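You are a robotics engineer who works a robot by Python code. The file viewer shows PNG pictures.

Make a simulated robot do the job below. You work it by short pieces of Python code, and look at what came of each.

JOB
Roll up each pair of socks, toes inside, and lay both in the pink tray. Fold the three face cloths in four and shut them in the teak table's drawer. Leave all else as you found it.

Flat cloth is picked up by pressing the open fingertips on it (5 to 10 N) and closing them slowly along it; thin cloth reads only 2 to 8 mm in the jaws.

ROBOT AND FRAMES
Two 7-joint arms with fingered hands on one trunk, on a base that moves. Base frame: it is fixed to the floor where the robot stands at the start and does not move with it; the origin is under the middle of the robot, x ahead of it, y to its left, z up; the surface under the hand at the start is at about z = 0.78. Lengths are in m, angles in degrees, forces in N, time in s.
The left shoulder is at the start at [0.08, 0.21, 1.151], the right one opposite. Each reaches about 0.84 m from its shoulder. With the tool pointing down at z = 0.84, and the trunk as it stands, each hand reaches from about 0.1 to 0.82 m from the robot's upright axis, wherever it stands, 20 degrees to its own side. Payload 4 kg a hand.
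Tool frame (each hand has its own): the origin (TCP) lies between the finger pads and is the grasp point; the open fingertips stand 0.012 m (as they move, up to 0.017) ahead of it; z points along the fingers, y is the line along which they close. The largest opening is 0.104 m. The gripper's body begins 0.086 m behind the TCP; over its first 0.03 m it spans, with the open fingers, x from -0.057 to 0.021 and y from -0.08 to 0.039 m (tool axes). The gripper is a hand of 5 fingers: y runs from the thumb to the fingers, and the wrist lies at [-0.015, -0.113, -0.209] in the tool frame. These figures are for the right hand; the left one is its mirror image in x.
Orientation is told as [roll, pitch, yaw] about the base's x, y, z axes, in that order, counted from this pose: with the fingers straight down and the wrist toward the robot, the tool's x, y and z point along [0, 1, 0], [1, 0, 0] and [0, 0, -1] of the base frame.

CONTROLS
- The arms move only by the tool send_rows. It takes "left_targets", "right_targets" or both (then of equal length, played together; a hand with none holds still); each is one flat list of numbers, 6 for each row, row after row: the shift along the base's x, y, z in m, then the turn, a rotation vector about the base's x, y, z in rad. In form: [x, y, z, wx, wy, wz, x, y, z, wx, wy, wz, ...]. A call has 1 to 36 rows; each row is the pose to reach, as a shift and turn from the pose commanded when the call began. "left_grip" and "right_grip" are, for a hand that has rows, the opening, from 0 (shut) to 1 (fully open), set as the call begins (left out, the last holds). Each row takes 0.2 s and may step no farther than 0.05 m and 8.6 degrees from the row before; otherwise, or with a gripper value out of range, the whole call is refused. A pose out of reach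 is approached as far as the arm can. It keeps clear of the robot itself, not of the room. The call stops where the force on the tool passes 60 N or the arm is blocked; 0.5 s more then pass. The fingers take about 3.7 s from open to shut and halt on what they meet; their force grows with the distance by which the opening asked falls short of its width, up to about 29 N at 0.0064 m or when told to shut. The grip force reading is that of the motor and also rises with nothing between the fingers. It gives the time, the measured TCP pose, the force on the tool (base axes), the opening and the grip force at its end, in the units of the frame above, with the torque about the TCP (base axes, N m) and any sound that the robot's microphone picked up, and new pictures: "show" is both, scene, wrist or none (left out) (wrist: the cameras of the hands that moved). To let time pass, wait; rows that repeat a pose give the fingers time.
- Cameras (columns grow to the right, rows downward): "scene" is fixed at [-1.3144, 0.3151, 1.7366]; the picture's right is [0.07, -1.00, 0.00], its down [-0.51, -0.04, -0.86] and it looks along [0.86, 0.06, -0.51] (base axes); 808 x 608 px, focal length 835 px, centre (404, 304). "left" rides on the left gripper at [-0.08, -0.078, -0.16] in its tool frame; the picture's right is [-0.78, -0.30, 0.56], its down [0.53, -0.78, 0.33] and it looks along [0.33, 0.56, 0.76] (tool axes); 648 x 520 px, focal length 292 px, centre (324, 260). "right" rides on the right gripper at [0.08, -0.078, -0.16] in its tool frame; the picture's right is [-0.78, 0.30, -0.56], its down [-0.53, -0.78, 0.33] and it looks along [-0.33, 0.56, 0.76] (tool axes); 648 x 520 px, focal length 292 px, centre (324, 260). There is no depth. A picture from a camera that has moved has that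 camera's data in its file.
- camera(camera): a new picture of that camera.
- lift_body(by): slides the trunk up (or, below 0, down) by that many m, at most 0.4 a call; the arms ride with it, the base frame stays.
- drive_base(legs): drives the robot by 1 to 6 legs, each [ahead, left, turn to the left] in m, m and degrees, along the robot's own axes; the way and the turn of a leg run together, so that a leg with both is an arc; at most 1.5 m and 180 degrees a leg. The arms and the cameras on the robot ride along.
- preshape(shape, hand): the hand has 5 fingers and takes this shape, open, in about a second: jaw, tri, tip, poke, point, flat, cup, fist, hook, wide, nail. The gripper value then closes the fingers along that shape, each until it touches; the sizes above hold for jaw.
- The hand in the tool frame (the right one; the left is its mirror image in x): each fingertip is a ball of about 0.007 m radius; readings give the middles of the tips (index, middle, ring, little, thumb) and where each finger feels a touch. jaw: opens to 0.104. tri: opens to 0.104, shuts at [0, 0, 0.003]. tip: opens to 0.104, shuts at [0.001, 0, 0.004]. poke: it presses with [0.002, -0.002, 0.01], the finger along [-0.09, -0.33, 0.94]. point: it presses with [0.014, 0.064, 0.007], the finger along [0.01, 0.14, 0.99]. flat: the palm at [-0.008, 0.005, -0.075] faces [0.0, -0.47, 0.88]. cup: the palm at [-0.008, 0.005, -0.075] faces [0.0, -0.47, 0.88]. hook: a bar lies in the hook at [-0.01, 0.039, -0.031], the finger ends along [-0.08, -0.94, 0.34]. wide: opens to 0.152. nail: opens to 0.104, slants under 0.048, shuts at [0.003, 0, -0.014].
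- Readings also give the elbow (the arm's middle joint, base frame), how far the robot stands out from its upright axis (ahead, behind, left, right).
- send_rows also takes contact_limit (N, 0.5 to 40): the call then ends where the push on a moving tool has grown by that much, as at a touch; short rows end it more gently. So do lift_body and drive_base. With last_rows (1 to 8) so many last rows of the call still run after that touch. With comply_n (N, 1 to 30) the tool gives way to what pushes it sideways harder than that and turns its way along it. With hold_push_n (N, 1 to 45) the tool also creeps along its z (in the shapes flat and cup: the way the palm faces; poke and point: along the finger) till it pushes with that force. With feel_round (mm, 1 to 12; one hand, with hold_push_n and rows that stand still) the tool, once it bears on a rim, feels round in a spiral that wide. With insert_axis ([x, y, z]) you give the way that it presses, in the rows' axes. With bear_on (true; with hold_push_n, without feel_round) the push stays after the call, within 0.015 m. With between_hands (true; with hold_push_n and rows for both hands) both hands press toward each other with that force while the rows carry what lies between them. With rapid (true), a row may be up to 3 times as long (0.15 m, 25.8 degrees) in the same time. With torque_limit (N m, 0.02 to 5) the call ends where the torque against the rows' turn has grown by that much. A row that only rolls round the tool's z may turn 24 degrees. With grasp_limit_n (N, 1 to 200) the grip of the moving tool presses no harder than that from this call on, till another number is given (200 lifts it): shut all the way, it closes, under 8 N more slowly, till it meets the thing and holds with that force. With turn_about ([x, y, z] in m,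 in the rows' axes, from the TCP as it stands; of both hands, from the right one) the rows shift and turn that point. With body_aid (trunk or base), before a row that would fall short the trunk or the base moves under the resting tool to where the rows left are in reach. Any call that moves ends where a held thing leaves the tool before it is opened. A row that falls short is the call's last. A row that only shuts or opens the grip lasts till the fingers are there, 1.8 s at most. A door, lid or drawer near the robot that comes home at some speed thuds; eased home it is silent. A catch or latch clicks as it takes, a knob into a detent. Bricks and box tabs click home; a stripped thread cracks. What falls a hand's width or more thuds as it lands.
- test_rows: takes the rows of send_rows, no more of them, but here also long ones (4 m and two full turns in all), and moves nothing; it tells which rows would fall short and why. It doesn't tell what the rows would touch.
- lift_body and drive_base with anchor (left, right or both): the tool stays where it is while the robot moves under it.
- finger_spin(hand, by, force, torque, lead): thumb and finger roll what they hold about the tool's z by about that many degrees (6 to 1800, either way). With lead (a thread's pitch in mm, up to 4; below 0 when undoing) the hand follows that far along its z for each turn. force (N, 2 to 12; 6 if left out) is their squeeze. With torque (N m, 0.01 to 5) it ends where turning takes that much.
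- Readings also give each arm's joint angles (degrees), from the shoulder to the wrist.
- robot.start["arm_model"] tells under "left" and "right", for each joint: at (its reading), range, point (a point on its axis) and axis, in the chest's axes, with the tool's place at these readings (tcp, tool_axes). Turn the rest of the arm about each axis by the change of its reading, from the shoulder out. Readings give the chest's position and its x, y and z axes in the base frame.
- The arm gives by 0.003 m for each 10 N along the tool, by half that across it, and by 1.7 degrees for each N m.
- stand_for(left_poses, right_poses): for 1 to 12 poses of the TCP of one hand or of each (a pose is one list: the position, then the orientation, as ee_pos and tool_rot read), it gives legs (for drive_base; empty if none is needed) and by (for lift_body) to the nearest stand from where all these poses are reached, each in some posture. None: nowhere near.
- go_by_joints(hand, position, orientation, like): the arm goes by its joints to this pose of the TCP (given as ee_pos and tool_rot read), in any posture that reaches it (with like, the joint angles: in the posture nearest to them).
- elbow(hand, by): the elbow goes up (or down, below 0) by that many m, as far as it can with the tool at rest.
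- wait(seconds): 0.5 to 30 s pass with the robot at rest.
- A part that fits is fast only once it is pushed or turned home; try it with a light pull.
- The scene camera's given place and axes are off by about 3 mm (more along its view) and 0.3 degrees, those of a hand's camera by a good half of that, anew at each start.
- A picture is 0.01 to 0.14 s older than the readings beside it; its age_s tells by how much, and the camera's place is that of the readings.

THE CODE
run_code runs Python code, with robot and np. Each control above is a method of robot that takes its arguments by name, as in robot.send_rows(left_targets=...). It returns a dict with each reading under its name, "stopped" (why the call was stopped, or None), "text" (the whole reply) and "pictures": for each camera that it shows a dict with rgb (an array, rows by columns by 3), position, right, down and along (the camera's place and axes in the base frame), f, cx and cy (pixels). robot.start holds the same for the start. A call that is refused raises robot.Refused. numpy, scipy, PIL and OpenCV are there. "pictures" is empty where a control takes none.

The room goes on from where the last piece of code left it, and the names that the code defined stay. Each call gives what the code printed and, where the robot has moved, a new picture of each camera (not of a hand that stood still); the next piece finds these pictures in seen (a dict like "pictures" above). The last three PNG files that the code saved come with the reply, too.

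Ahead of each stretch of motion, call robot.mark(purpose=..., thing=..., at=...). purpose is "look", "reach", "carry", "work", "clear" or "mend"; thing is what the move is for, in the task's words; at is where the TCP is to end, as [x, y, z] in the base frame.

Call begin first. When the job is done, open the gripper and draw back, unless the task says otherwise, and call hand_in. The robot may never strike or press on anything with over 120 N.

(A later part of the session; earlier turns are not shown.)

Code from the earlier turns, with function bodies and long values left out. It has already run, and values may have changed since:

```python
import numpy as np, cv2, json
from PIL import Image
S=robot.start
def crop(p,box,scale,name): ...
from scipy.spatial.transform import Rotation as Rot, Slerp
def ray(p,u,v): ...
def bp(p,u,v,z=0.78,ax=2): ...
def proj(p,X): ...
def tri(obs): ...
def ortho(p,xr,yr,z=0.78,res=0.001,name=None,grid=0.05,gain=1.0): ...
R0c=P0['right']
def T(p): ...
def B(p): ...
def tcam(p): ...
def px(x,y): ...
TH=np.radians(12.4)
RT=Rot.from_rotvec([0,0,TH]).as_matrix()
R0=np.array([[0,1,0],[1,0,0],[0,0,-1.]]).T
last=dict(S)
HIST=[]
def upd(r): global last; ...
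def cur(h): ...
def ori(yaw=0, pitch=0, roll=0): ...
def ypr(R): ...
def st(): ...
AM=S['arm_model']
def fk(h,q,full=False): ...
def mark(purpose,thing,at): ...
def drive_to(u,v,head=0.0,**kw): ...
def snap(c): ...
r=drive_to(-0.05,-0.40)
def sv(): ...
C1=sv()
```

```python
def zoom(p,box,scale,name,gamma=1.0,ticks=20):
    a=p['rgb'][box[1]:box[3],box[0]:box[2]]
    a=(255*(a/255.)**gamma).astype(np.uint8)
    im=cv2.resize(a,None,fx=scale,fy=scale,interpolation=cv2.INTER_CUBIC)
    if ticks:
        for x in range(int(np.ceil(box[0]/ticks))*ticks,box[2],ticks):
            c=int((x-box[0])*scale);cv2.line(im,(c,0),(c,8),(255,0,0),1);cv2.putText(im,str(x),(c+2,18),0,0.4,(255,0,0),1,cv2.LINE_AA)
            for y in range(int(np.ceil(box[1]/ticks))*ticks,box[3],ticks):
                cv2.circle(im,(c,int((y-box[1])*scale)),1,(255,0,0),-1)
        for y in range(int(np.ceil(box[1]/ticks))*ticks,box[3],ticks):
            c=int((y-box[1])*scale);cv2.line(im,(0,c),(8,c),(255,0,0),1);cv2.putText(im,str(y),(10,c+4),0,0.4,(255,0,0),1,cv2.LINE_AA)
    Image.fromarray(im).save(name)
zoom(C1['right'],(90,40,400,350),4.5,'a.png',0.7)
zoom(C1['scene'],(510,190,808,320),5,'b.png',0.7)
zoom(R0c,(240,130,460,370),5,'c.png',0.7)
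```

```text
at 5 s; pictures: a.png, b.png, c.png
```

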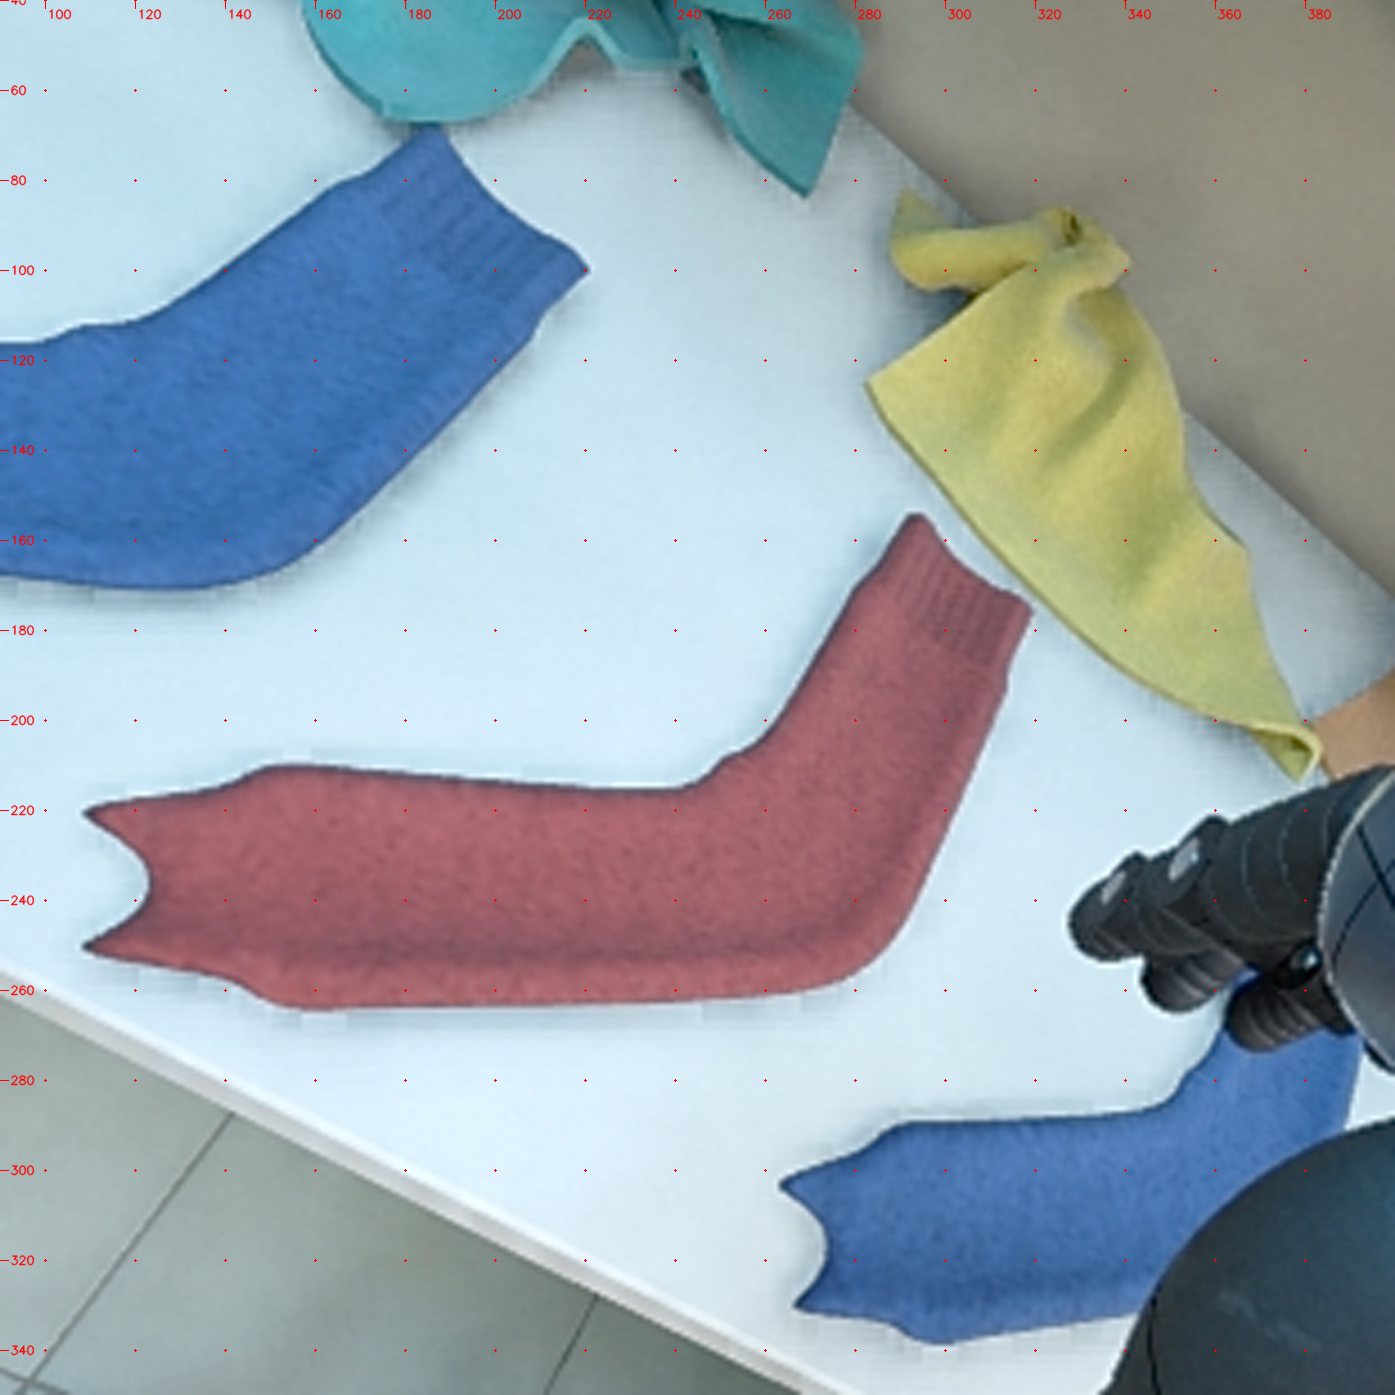

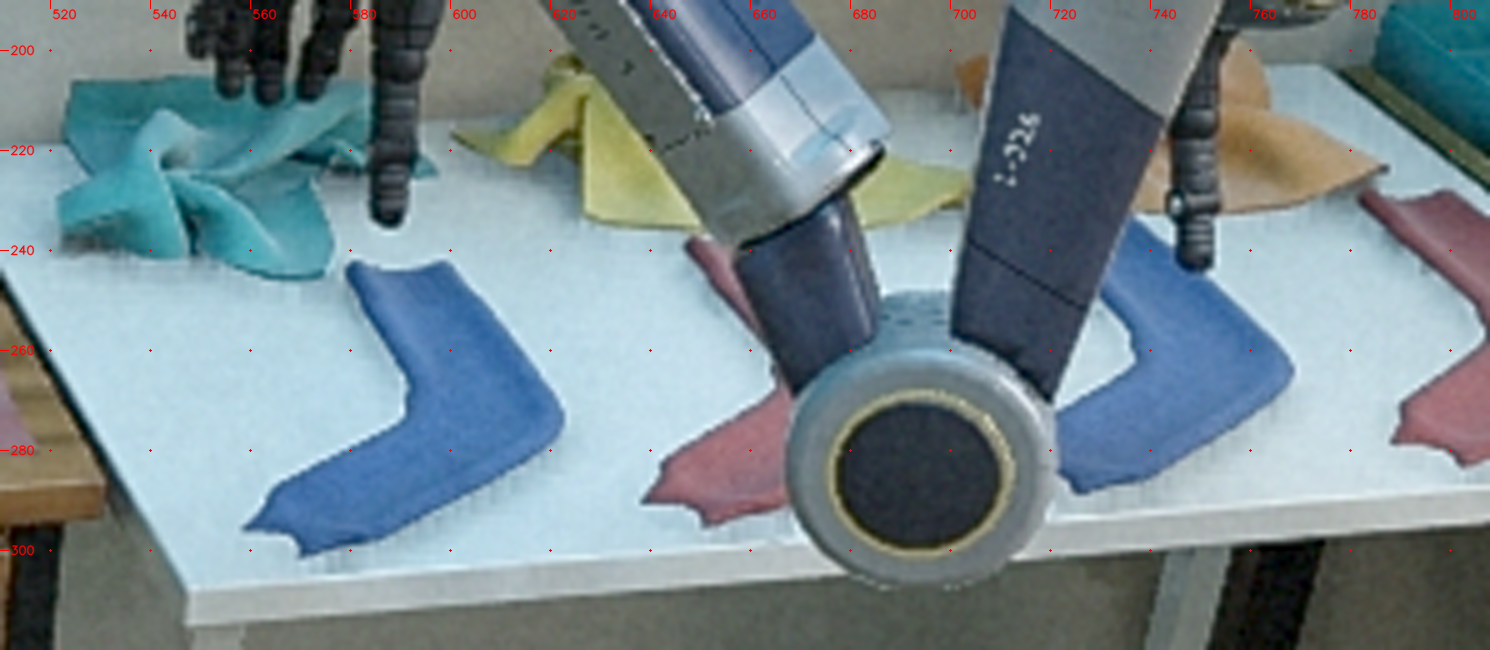

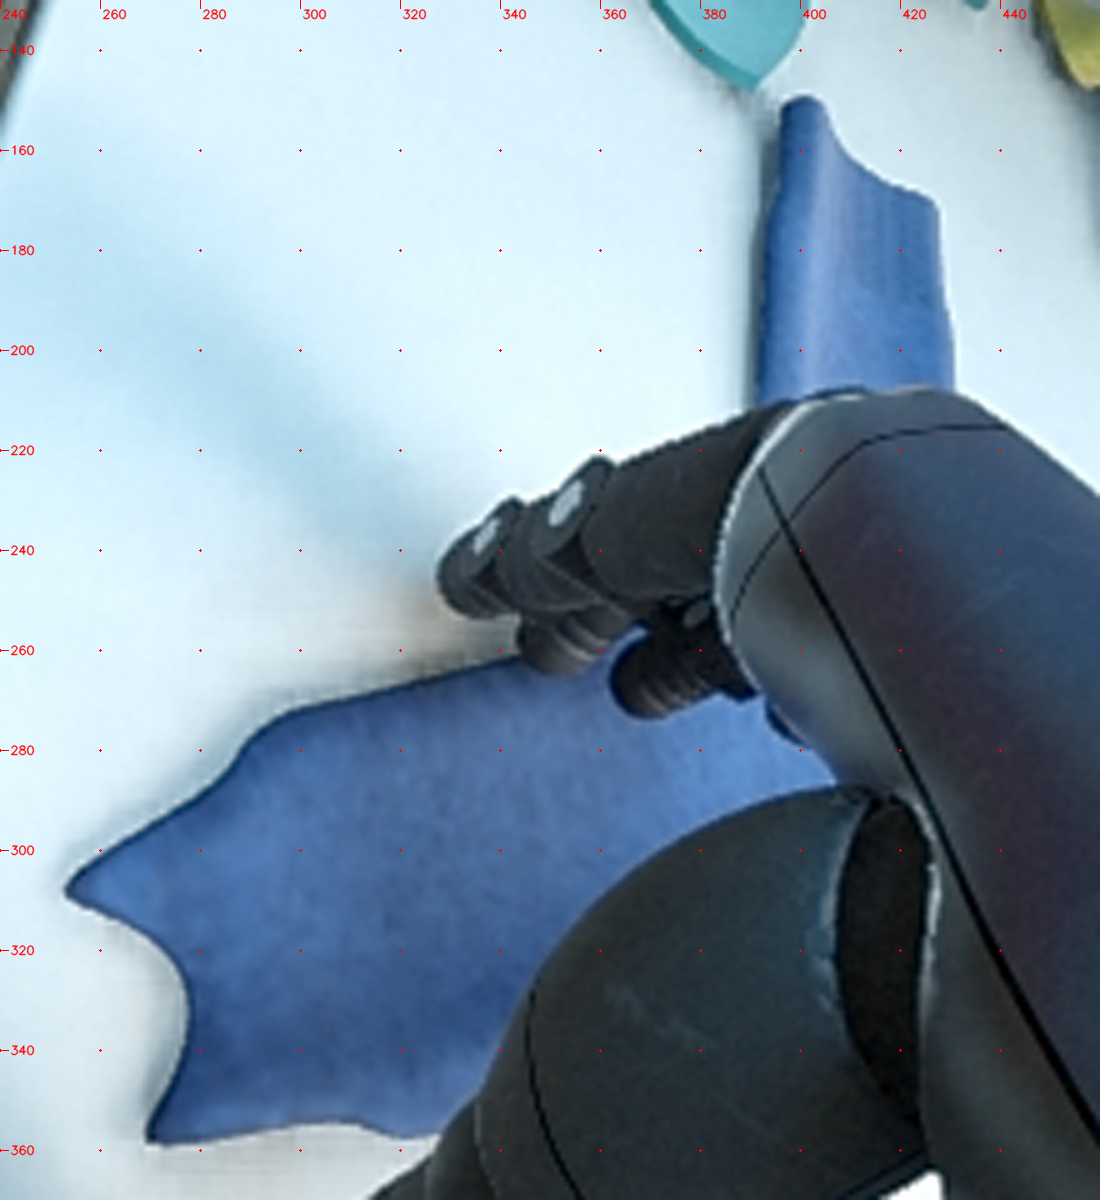

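```python
from scipy.interpolate import PchipInterpolator
CMD={}
def sync(hs=('left','right')):
    for h in hs:
        p,R=cur(h); CMD[h]=(p,R)
sync()
TIPS=[]
def dense(h,wps,start=None):
    p0,Ra=start or CMD[h]
    P=[np.array(p0,float)];Rs=[Ra]
    for w in wps:
        P.append(np.array(w[0],float));Rs.append(w[1] if w[1] is not None else Rs[-1])
    return np.array(P),Rot.from_matrix(np.array(Rs))
def plan(L=None,R=None,v=0.04,w=7.5,n=None,ease=True):
    D={h:dense(h,x) for h,x in (('left',L),('right',R)) if x is not None}
    def segs(P,Rs): return np.maximum(np.maximum(np.linalg.norm(np.diff(P,axis=0),axis=1)/v,np.degrees((Rs[1:]*Rs[:-1].inv()).magnitude())/w),1e-3)
    sg={h:segs(*D[h]) for h in D}
    if len(sg)==2 and len(sg['left'])==len(sg['right']):
        m=np.maximum(sg['left'],sg['right']);sg={h:m for h in sg}
    tot=max(s.sum() for s in sg.values())
    N=n or int(np.ceil(tot*(1.2 if ease else 1)))+(1 if ease else 0)
    while True:
        t=np.arange(1,N+1)/N
        if ease:
            a=0.17; s=np.where(t<a,t*t/(2*a),np.where(t>1-a,(1-a)-(1-t)**2/(2*a),t-a/2))/(1-a)
        else: s=t
        out={};ok=True
        for h,(P,Rs) in D.items():
            k=np.r_[0,np.cumsum(sg[h])];k=k/k[-1]
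            s=np.clip(s,0,1)
            pp=PchipInterpolator(k,P)(s);rr=Slerp(k,Rs)(s)
            out[h]=[(pp[i],rr[i].as_matrix()) for i in range(N)]
            if np.linalg.norm(np.diff(np.vstack([P[0],pp]),axis=0),axis=1).max()>0.049: ok=False
            ra=Rot.concatenate([Rs[0],rr])
            if np.degrees((ra[1:]*ra[:-1].inv()).magnitude()).max()>8.5: ok=False
        if ok: return out
        N+=1
def torows(h,poses,start=None):
    p0,Ra=start or CMD[h];o=[]
    for p,R in poses:
        o+=list(B(p-p0))+list(B(Rot.from_matrix(R@Ra.T).as_rotvec()))
    return [float(x) for x in o]
def play(out,lg=None,rg=None,quiet=True,**kw):
    N=len(next(iter(out.values())));r=None
    for i in range(0,N,36):
        a={h+'_targets':torows(h,out[h][i:i+36]) for h in out}
        if lg is not None and 'left' in out:a['left_grip']=float(lg)
        if rg is not None and 'right' in out:a['right_grip']=float(rg)
        r=upd(robot.send_rows(**a,**kw))
        for h in out:
            TIPS.append((h,last[h+'_shape'],last[h+'_width'],last[h+'_fingertips']))
            tgt=out[h][i:i+36][-1];p,R=cur(h)
            if r['stopped'] or 'hold_push_n' in kw or 'comply_n' in kw or np.linalg.norm(p-tgt[0])>0.008:
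                if np.linalg.norm(p-tgt[0])>0.008 and not r['stopped'] and 'hold_push_n' not in kw: print('!! short',h,p-tgt[0])
                CMD[h]=(p,R)
            else: CMD[h]=tgt
        extra=[l for l in r['text'].split('\n') if not l.startswith(('left_','right_','clock','trunk travel','robot x','stands out','chest '))or 'touch' in l or 'feel' in l]
        if extra: print('  >',' | '.join(extra))
        if r['stopped']: break
    return r
def move(L=None,R=None,v=0.04,w=7.5,n=None,ease=True,**kw): return play(plan(L,R,v,w,n,ease),**kw)
def hold(hs,n=3,**kw): return play({h:[CMD[h]]*n for h in hs},**kw)
def test(L=None,R=None):
    a={}
    for h,x in (('left',L),('right',R)):
        if x is not None: a[h+'_targets']=torows(h,x)
    print(robot.test_rows(**a)['text'])
G=lambda w: float(np.clip(w/0.104,0,1))
ZT=0.777
oL=ori(35,0,0); oR=ori(90,0,0)
lean=Rot.from_rotvec([0,-np.radians(8),0]).as_matrix()
oR=lean@oR
print(oR@np.array([-0.015,-0.113,-0.209]))
gL=np.array([0.374,-0.412,ZT+0.016]);gR=np.array([0.562,-0.517,ZT+0.016])
up=np.array([0,0,1.]);dv=np.array([0,0.374,0])
test(L=[(gL+0.05*up,oL),(gL,oL),(gL+0.08*up+dv/2-[0.05,0,0],oL),(gL+dv,oL)],R=[(gR+0.05*up,oR),(gR,oR),(gR+0.08*up+dv/2-[0.05,0,0],oR),(gR+dv,oR)])
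```

```text
[-0.0142 -0.113   0.2091]
right hand would fall short: row 4 (row 4: joint 4 at its end (1 is at the shoulder); short by 0.125 m and 0.0 degrees; no clear posture reaches the last pose from here; it does with the base 0.071 m ahead and 0.071 to the left and the trunk moved by -0.15; with body_aid the robot looks for a place from which the rows are in reach)
left fingertips at the last pose, as now bent (base frame): [[0.416, 0.081, 0.791], [0.404, 0.094, 0.79], [0.392, 0.106, 0.794], [0.379, 0.114, 0.813], [0.332, -0.001, 0.791]]
right fingertips at the last pose, as now bent (base frame): [[0.561, 0.036, 0.79], [0.577, 0.041, 0.791], [0.593, 0.044, 0.797], [0.606, 0.045, 0.818], [0.592, -0.077, 0.791]]
at 5 s; pictures: scene
```

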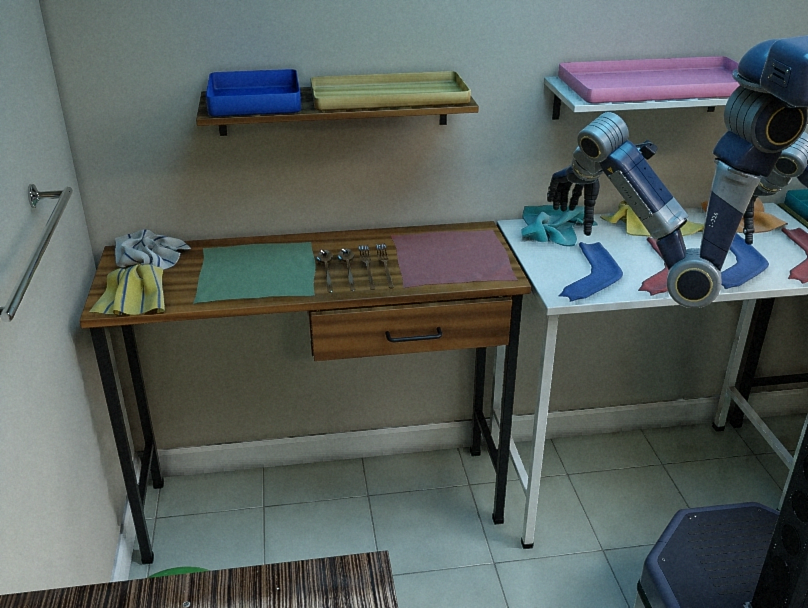

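```python
oR=Rot.from_rotvec([0,-np.radians(18),0]).as_matrix()@ori(90,0,0)
gL=np.array([0.376,-0.416,ZT+0.016]);gR=np.array([0.553,-0.517,ZT+0.016])
test(L=[(gL+0.04*up,oL),(gL,oL)],R=[(gR+0.04*up,oR),(gR,oR)])
mark('reach','blue sock',gR)
r=move(L=[([0.33,-0.22,0.91],ori(18)),(gL+0.035*up,oL)],R=[([0.43,-0.46,0.89],Slerp([0,1],Rot.from_matrix([CMD['right'][1],oR]))(0.55).as_matrix()),(gR+0.035*up,oR)],lg=G(0.09),rg=G(0.09))
st();print(last['left_fingertips'])
```

```text
every row is in reach
left fingertips at the last pose, as now bent (base frame): [[0.499, -0.287, 0.791], [0.487, -0.275, 0.79], [0.476, -0.263, 0.794], [0.463, -0.255, 0.813], [0.416, -0.369, 0.791]]
right fingertips at the last pose, as now bent (base frame): [[0.633, -0.331, 0.789], [0.649, -0.327, 0.793], [0.664, -0.323, 0.802], [0.672, -0.324, 0.825], [0.664, -0.444, 0.792]]
  > left joints allow a turn about the tool's z of: [100.0, -50.0] | right joints allow a turn about the tool's z of: [90.0, -40.0]
t 9.9 stopped None base [-0.0521 -0.3997] 12.2 chest z 1.3006
left [ 0.3747 -0.4164  0.8288] [35.   0.1  0.1] F [ 0.8 -0.6 -1.3] w 0.0899 gf 0.1 jaw q [83.9, -51.8, -79.3, 74.8, -89.0, -50.5, 64.2] elb [-0.017 -0.424  1.118]
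right [ 0.5521 -0.5172  0.8279] [ 89.9  -0.  -17.9] F [0.1 2.5 2.9] w 0.0897 gf 0.0 jaw q [-1.7, 38.9, 9.4, 43.6, 34.5, -72.7, -110.1] elb [ 0.201 -0.602  1.055]
[[-0.006, 0.0526, 0.0033], [0.0111, 0.0524, 0.0041], [0.0273, 0.053, -0.0003], [0.0432, 0.0532, -0.0173], [-0.0003, -0.053, 0.003]]
at 10 s; pictures: scene, right, left
```

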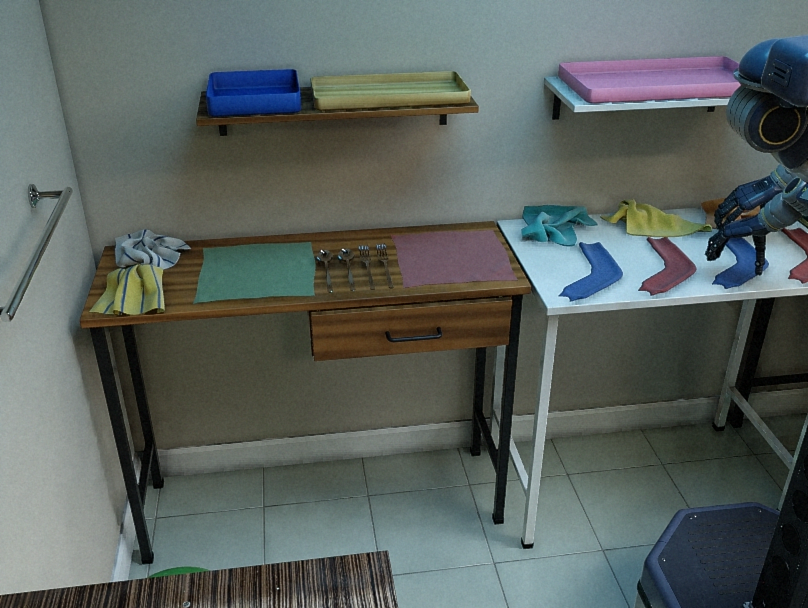

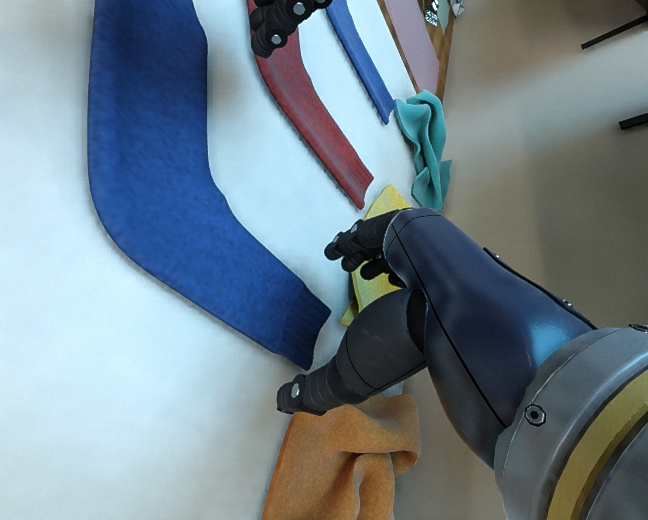

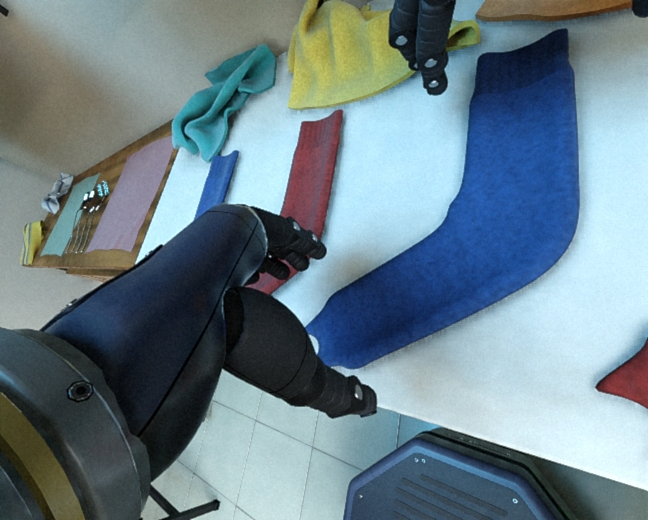

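```python
C=sv();C2=C
def tipsT(h):
    p,R=cur(h);return p+np.array(last[h+'_fingertips'])@R.T
def ortho2(p,xr,yr,z,res,name,pts=(),gain=1.0,grid=0.05):
    im=ortho(p,xr,yr,z,res,None,grid,gain)
    for q in pts:
        cv2.circle(im,(int((yr[1]-q[1])/res),int((xr[1]-q[0])/res)),int(0.007/res),(0,255,0),1,cv2.LINE_AA)
    if name: Image.fromarray(im).save(name)
    return im
pts=np.vstack([tipsT('left'),tipsT('right')])
a=ortho2(C['left'],(0.3,0.66),(-0.62,-0.32),0.784,0.0005,None,pts)
b=ortho2(C['right'],(0.3,0.66),(-0.62,-0.32),0.784,0.0005,None,pts)
Image.fromarray(np.hstack([a,b])).save('a.png')
print(tri([(C['left'],567,29),(C['right'],310,369)]),tri([(C['left'],479,55),(C['right'],331,311)]))
print(tri([(C['left'],449,205),(C['right'],224,194)]))
print(tri([(C['left'],288,108),(C1['right'],282,125),(C1['left'],467,57)]))
print(tri([(C['left'],596,387),(C1['scene'],788.5,278)]))
```

```text
(array([ 0.5913, -0.5411,  0.7994]), [np.float64(0.00019465226505962984), np.float64(0.00019465226505985386)]) (array([ 0.5981, -0.4876,  0.7972]), [np.float64(0.0011033259930912783), np.float64(0.0011033259930911573)])
(array([ 0.4698, -0.4741,  0.7917]), [np.float64(1.3428543251691867e-05), np.float64(1.3428543251798351e-05)])
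(array([ 0.6392, -0.2604,  0.7907]), [np.float64(0.00044659997681858793), np.float64(0.0028640350283678905), np.float64(0.002885514837192685)])
(array([ 0.3634, -0.5518,  0.7793]), [np.float64(0.002085459288982536), np.float64(0.002085459288982355)])
at 10 s; pictures: a.png
```

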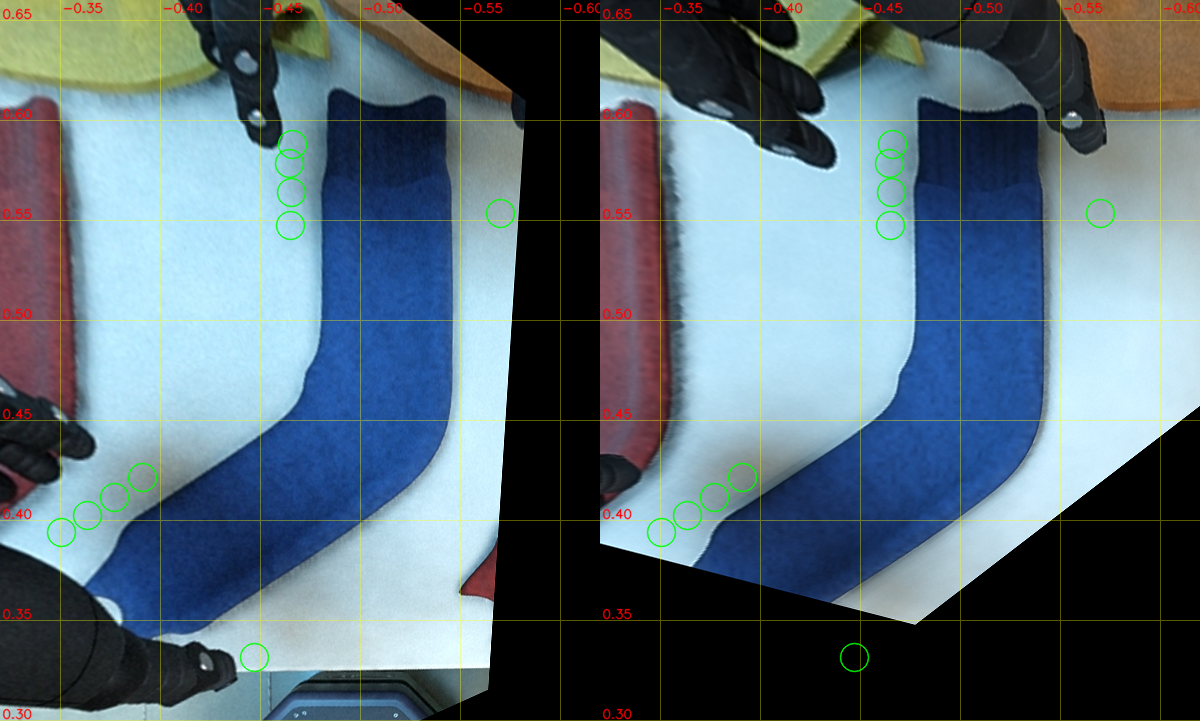

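```python
gL=np.array([0.384,-0.425,ZT+0.016]);gR=np.array([0.553,-0.514,ZT+0.016])
mark('reach','blue sock',gR)
r=move(L=[(gL+0.012*up,oL),(gL-0.012*up,oL)],R=[(gR+0.012*up,oR),(gR-0.012*up,oR)],v=0.012,contact_limit=5)
st();print(tipsT('left'),tipsT('right'));print(r['text'])
```

```text
> left_touch: [-, [0.0066, 0.0538, 0.012], -, -, -] | right_touch: [[0.0097, 0.0573, 0.0099], -, -, -, -] | left joints allow a turn about the tool's z of: [100.0, -30.0] | right joints allow a turn about the tool's z of: [70.0, -30.0] | stopped in row 6 (left hand): the force on the tool changed by as much as was asked; the commanded pose now lies on the row's line, as far along as the tool got
t 12.4 stopped stopped in row 6 (left hand): the force on the tool changed by as much as was asked; the commanded pose now lies on the row's line, as far along as the tool got base [-0.052  -0.3998] 12.2 chest z 1.3005
left [ 0.3835 -0.4246  0.7915] [34.9  0.2  0.1] F [ 0.6 -2.2 -0.2] w 0.0899 gf 0.1 jaw q [88.5, -48.2, -81.9, 65.1, -91.3, -49.2, 71.7] elb [ 0.003 -0.415  1.103]
right [ 0.5522 -0.5143  0.792 ] [ 89.9   0.2 -17.8] F [0.7 2.5 2. ] w 0.0897 gf 0.1 jaw q [-1.4, 40.2, 9.9, 34.5, 36.0, -66.6, -115.2] elb [ 0.206 -0.602  1.059]
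[[ 0.4301 -0.3994  0.7884]
 [ 0.4201 -0.3855  0.7876]
 [ 0.4113 -0.3718  0.792 ]
 [ 0.4024 -0.3587  0.8091]
 [ 0.3402 -0.4551  0.7883]] [[ 0.5478 -0.4613  0.7863]
 [ 0.5637 -0.4628  0.7924]
 [ 0.5782 -0.4617  0.8001]
 [ 0.5881 -0.4635  0.821 ]
 [ 0.5532 -0.5673  0.7885]]
clock: 12.4
left_ee_pos: [0.4657, -0.3323, 0.7915]
left_tool_rot: [0.1, -0.2, 47.3]
left_wrist_force: [1.1, -2.0, -0.2]
left_moment: [0.46, -0.04, 0.11]
left_width: 0.0899
left_grasp_force: 0.1
left_shape: jaw
left_fingertips: [[-0.006, 0.0526, 0.0033], [0.0111, 0.0524, 0.0041], [0.0273, 0.053, -0.0003], [0.0432, 0.0532, -0.0173], [-0.0003, -0.053, 0.003]]
left_touch: [-, [0.0066, 0.0538, 0.012], -, -, -]
left_joint angles: [88.5, -48.2, -81.9, 65.1, -91.3, -49.2, 71.7]
left_elbow: [0.092, -0.405, 1.103]
right_ee_pos: [0.6498, -0.3837, 0.792]
right_tool_rot: [-17.8, -0.2, 102.3]
right_wrist_force: [0.1, 2.6, 2.0]
right_moment: [-0.4, -0.02, 0.11]
right_width: 0.0897
right_grasp_force: 0.1
right_shape: jaw
right_fingertips: [[0.0061, 0.053, 0.0042], [-0.0109, 0.0515, 0.0033], [-0.027, 0.0527, 0.0004], [-0.0429, 0.0509, -0.0165], [0.0, -0.053, 0.0035]]
right_touch: [[0.0097, 0.0573, 0.0099], -, -, -, -]
right_joint angles: [-1.4, 40.2, 9.9, 34.5, 36.0, -66.6, -115.2]
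right_elbow: [0.331, -0.544, 1.059]
left joints allow a turn about the tool's z of: [100.0, -30.0]
right joints allow a turn about the tool's z of: [70.0, -30.0]
trunk travel left (down, up): [-0.676, 0.164]
robot x, y, heading: [0.0351, -0.4016, 12.2]
stands out: [0.65, 0.27, 0.28, 0.29]
chest position: [0.039, -0.4021, 1.3005]
chest axes: [[0.977, 0.2134, -0.0024], [-0.2134, 0.977, 0.0008], [0.0025, -0.0003, 1.0]]
stopped in row 6 (left hand): the force on the tool changed by as much as was asked; the commanded pose now lies on the row's line, as far along as the tool got
at 12 s; pictures: scene, right, left
```

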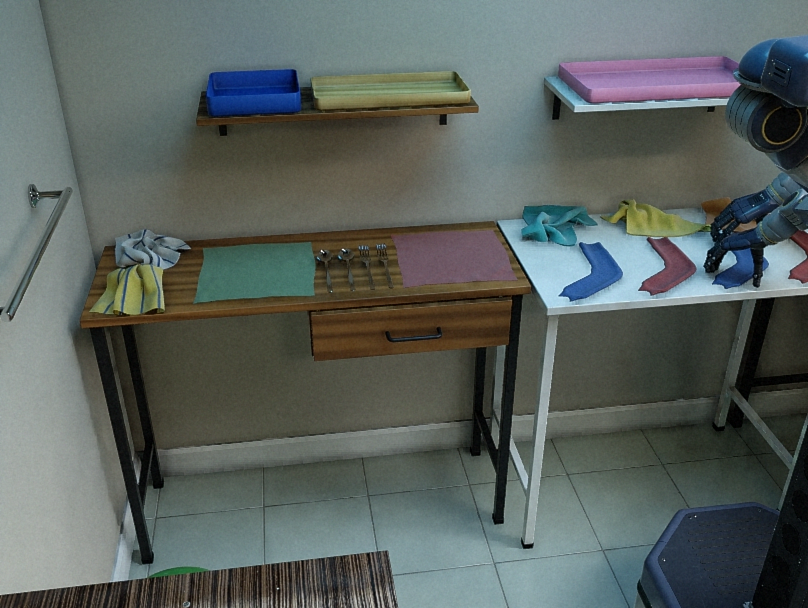

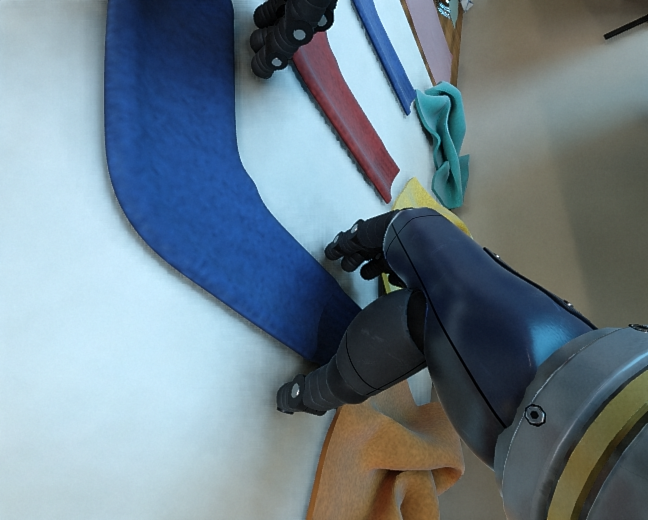

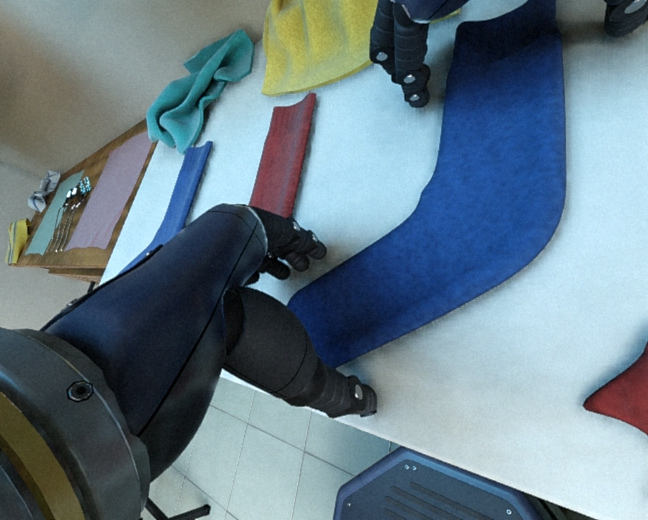

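```python
ZT=0.779
gL[2]=0.7945;gR[2]=0.795
mark('reach','blue sock',gR)
r=play({'left':[(gL,oL)]*12,'right':[(gR,oR)]*12},lg=G(0.012),rg=G(0.012),grasp_limit_n=10)
st();print(last['left_fingertips'],last['right_fingertips'])
```

```text
> left joints allow a turn about the tool's z of: [100.0, -30.0] | right joints allow a turn about the tool's z of: [70.0, -30.0]
t 15.3 stopped None base [-0.052  -0.3998] 12.2 chest z 1.3006
left [ 0.3837 -0.4257  0.7942] [34.9  0.1  0.1] F [ 1.  -0.7 -1.5] w 0.0055 gf 0.8 jaw q [88.5, -48.6, -81.9, 65.4, -91.1, -49.3, 71.3] elb [ 0.003 -0.416  1.104]
right [ 0.5532 -0.5136  0.7947] [ 89.9  -0.  -17.9] F [-0.4  2.4  0.1] w 0.0084 gf 0.8 jaw q [-1.6, 40.2, 9.7, 35.0, 35.7, -66.8, -114.7] elb [ 0.206 -0.602  1.059]
[[-0.0059, 0.0066, 0.0046], [0.011, 0.0077, 0.0029], [0.0265, 0.0028, 0.0004], [0.0426, 0.0034, -0.0122], [0.0001, -0.0132, 0.0029]] [[0.0069, 0.0095, 0.0041], [-0.0114, 0.0112, 0.0039], [-0.0275, 0.0049, 0.0018], [-0.0429, 0.0071, -0.0127], [0.0001, -0.0114, 0.0016]]
at 15 s; pictures: scene, right, left
```

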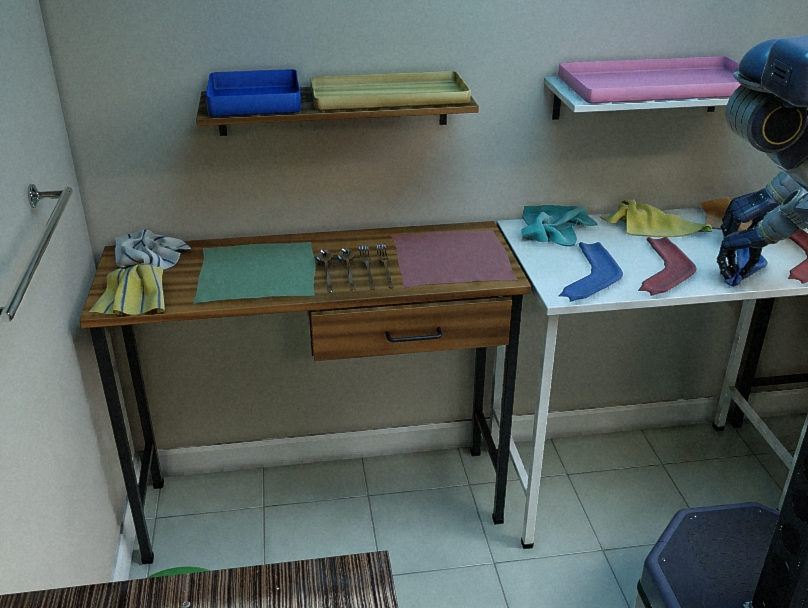

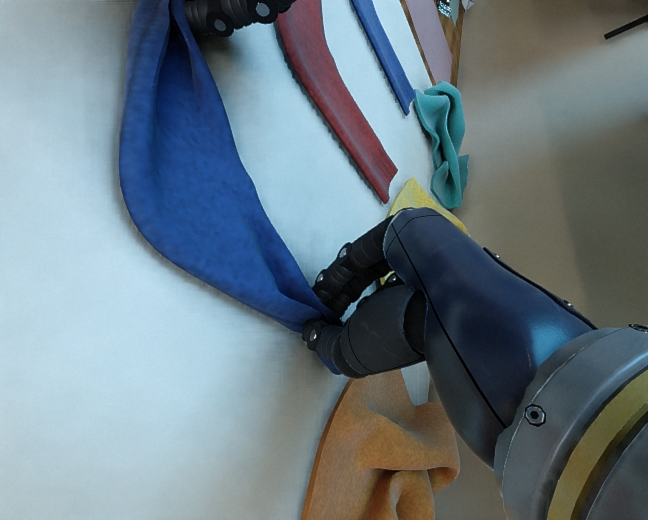

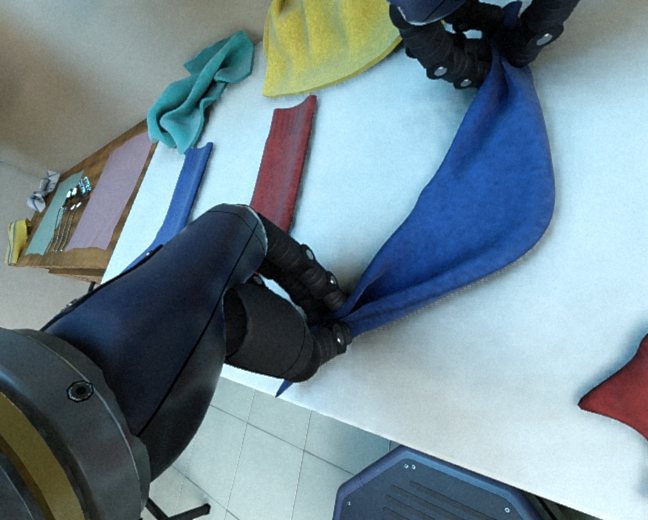

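```python
d=np.array([-0.035,0.02,0.075])
mark('carry','blue sock',gR+d)
r=move(L=[(gL+[0,0,0.006],oL),(gL+[-0.008,0,0.035],oL),(gL+d,oL)],R=[(gR+[0,0,0.006],oR),(gR+[-0.008,0,0.035],oR),(gR+d,oR)],v=0.012,lg=0,rg=0,grasp_limit_n=8)
st()
```

```text
> left joints allow a turn about the tool's z of: [110.0, -70.0] | right joints allow a turn about the tool's z of: [90.0, -100.0]
t 17.8 stopped None base [-0.0521 -0.3997] 12.2 chest z 1.3009
left [ 0.3484 -0.4059  0.8694] [34.9  0.1  0. ] F [ 1.9 -1.7 -1.5] w 0.0023 gf 7.7 jaw q [75.4, -52.2, -79.7, 86.7, -83.6, -56.3, 58.2] elb [-0.051 -0.417  1.12 ]
right [ 0.5178 -0.4938  0.87  ] [ 89.9  -0.  -17.9] F [0.3 2.2 0.7] w 0.0063 gf 8.2 jaw q [-5.3, 31.6, 8.1, 62.5, 33.9, -79.9, -100.1] elb [ 0.168 -0.595  1.035]
at 18 s; pictures: scene, right, left
```

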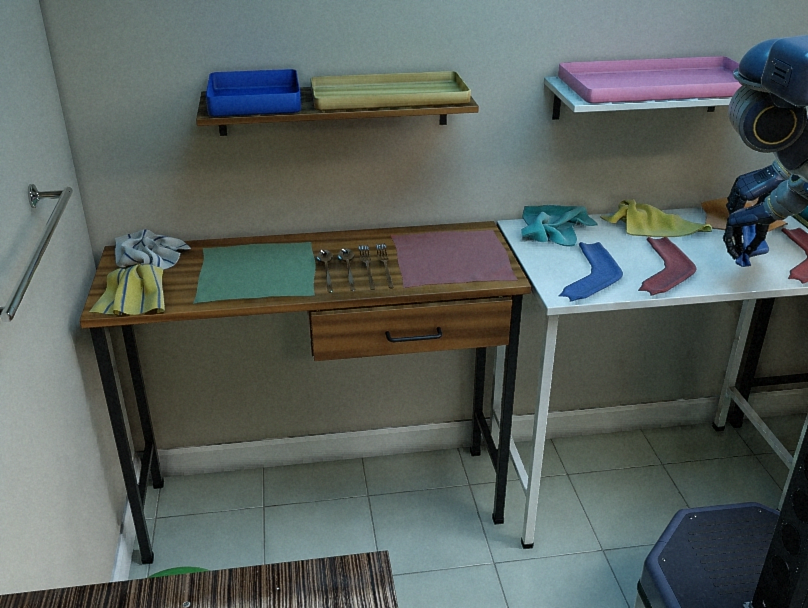

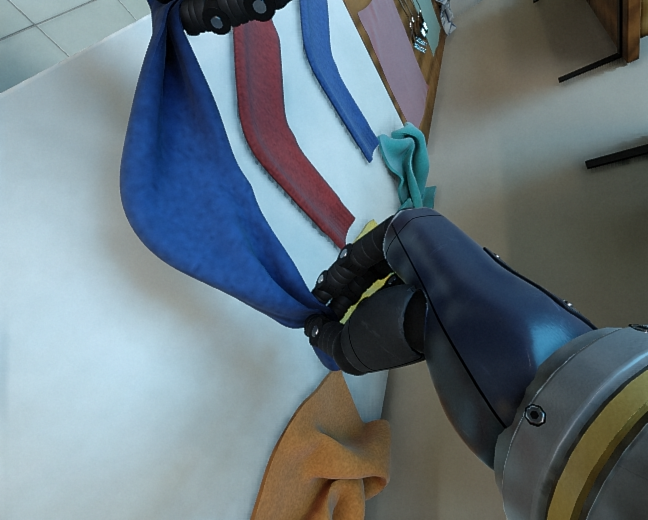

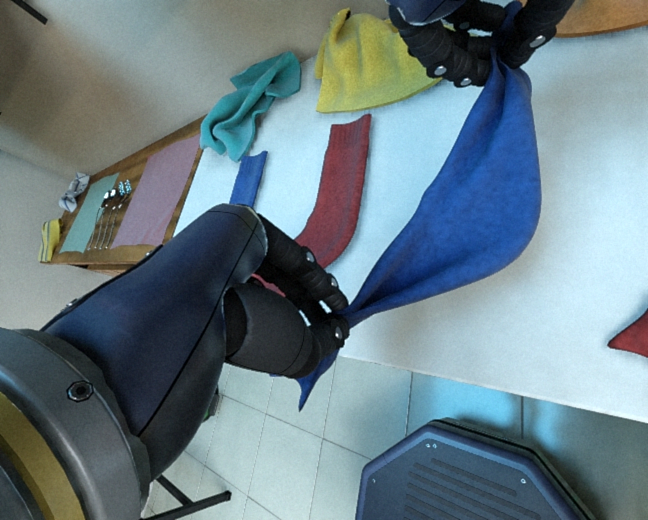

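```python
dv=np.array([0,0.370,0])
mark('carry','blue sock',gR+dv+0.04*up)
r=drive_to(-0.025,-0.17);sync()
r=move(L=[(gL+dv+[0,-0.02,0.066],oL),(gL+dv+0.05*up,oL)],R=[(gR+dv+[0,-0.02,0.066],oR),(gR+dv+0.05*up,oR)],v=0.03)
st()
```

```text
> left joints allow a turn about the tool's z of: [260.0, -70.0] | right joints allow a turn about the tool's z of: [100.0, -50.0]
t 24.1 stopped None base [-0.0273 -0.1674] 12.2 chest z 1.3009
left [ 0.3842 -0.0553  0.845 ] [35.2 -0.1  0. ] F [ 0.3 -1.3  0.4] w 0.0023 gf 8.1 jaw q [76.3, -43.8, -68.2, 97.2, -62.4, -48.9, 37.5] elb [-0.013 -0.159  1.09 ]
right [ 0.5534 -0.1456  0.8444] [ 90.1  -0.1 -17.8] F [-1.2  3.  -0.1] w 0.0063 gf 8.4 jaw q [-16.9, 36.2, 4.7, 50.5, 32.8, -65.1, -91.9] elb [ 0.209 -0.327  1.047]
at 24 s; pictures: scene, right, left
```

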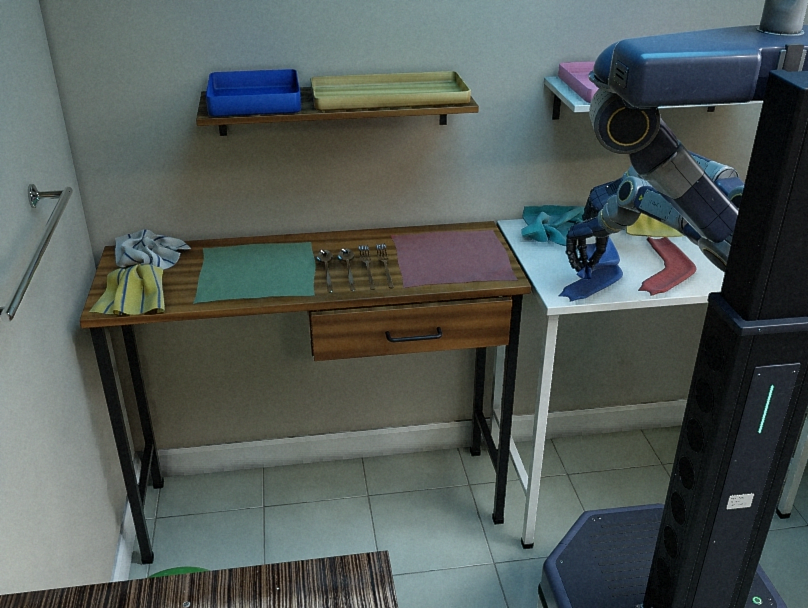

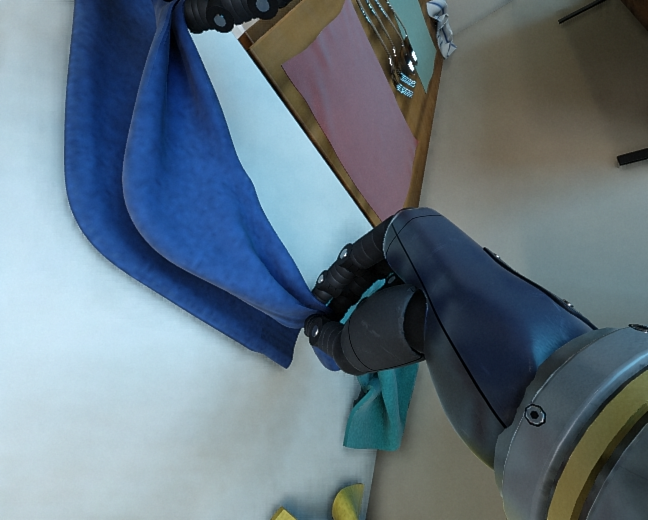

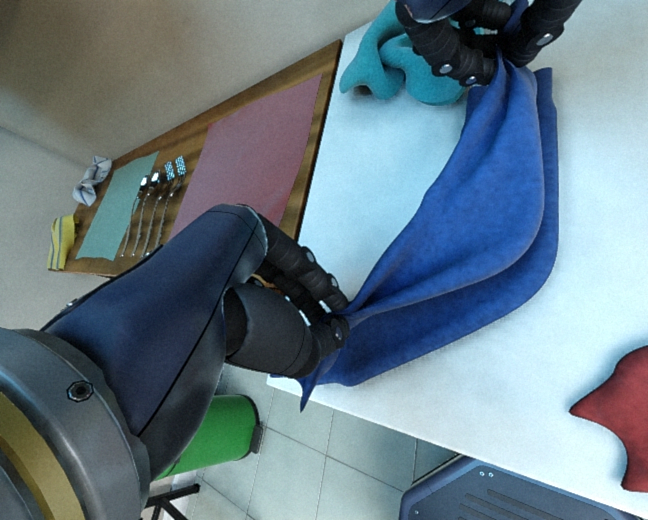

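```python
C=sv()
pts=np.vstack([tipsT('left'),tipsT('right')])
a=ortho2(C['left'],(0.3,0.66),(-0.25,0.05),0.790,0.0005,None,pts)
b=ortho2(C['right'],(0.3,0.66),(-0.25,0.05),0.790,0.0005,None,pts)
Image.fromarray(np.hstack([a,b])).save('a.png')
print(tri([(C['left'],552,67),(C['right'],288,368)]))
```

```text
(array([ 0.5874, -0.1722,  0.7996]), [np.float64(0.000491656287159262), np.float64(0.0004916562871593555)])
at 24 s; pictures: a.png
```

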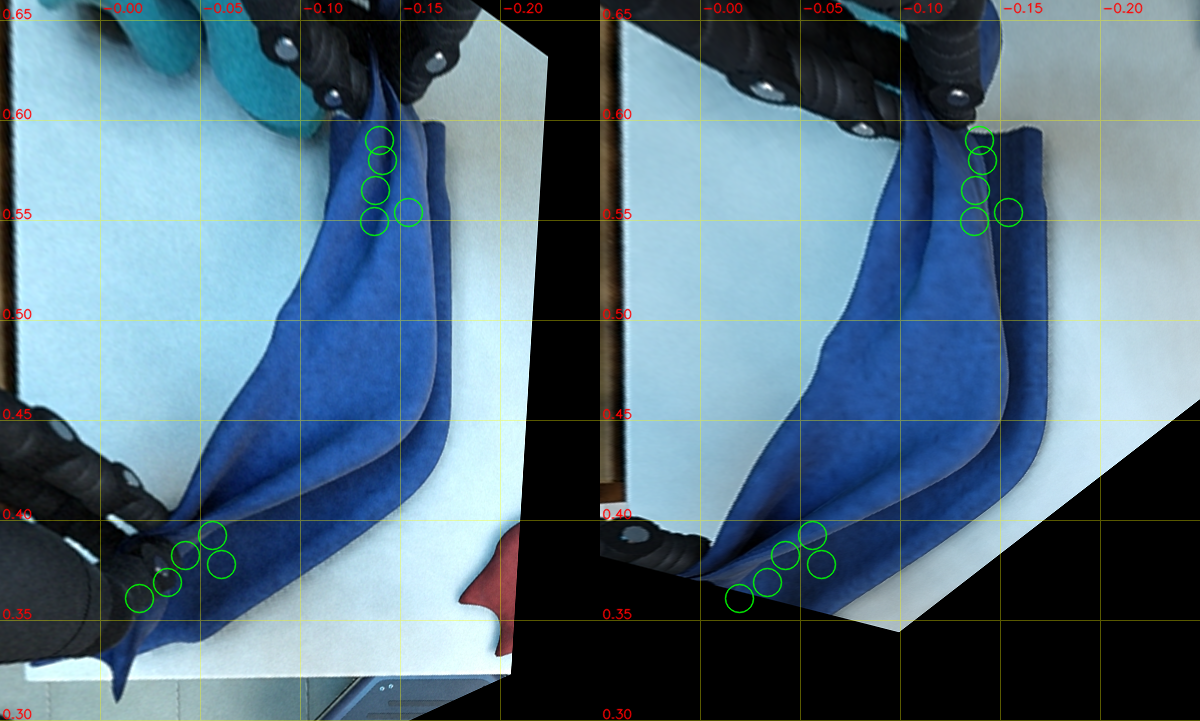

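```python
dv=np.array([-0.003,0.369,0])
pL=gL+dv+0.012*up;pR=gR+dv+0.012*up
mark('carry','blue sock',pR)
r=move(L=[(pL,oL)],R=[(pR,oR)],v=0.012)
mark('clear','blue sock',pR+0.05*up)
r=play({'left':[(pL+0.0005*i*up,oL) for i in range(10)]+[(pL+(0.005+0.009*i)*up,oL) for i in range(1,7)],'right':[(pR+0.0005*i*up,oR) for i in range(10)]+[(pR+(0.005+0.009*i)*up-[0.003*i,0,0],oR) for i in range(1,7)]},lg=G(0.075),rg=G(0.075))
st()
```

```text
> left joints allow a turn about the tool's z of: [260.0, -60.0] | right joints allow a turn about the tool's z of: [90.0, -40.0]
  > left joints allow a turn about the tool's z of: [270.0, -70.0] | right joints allow a turn about the tool's z of: [90.0, -80.0]
t 31.3 stopped None base [-0.0273 -0.1674] 12.2 chest z 1.3005
left [ 0.3813 -0.0568  0.8656] [35.1 -0.1  0. ] F [ 0.2  0.7 -2. ] w 0.0733 gf 0.0 jaw q [75.9, -45.7, -69.4, 100.7, -62.8, -51.2, 35.3] elb [-0.017 -0.165  1.096]
right [ 0.5319 -0.1466  0.8658] [ 90.1  -0.1 -17.9] F [-1.6  4.   0.9] w 0.0735 gf 0.1 jaw q [-17.4, 32.0, 3.8, 60.9, 31.8, -69.7, -87.3] elb [ 0.19  -0.333  1.036]
at 31 s; pictures: scene, right, left
```

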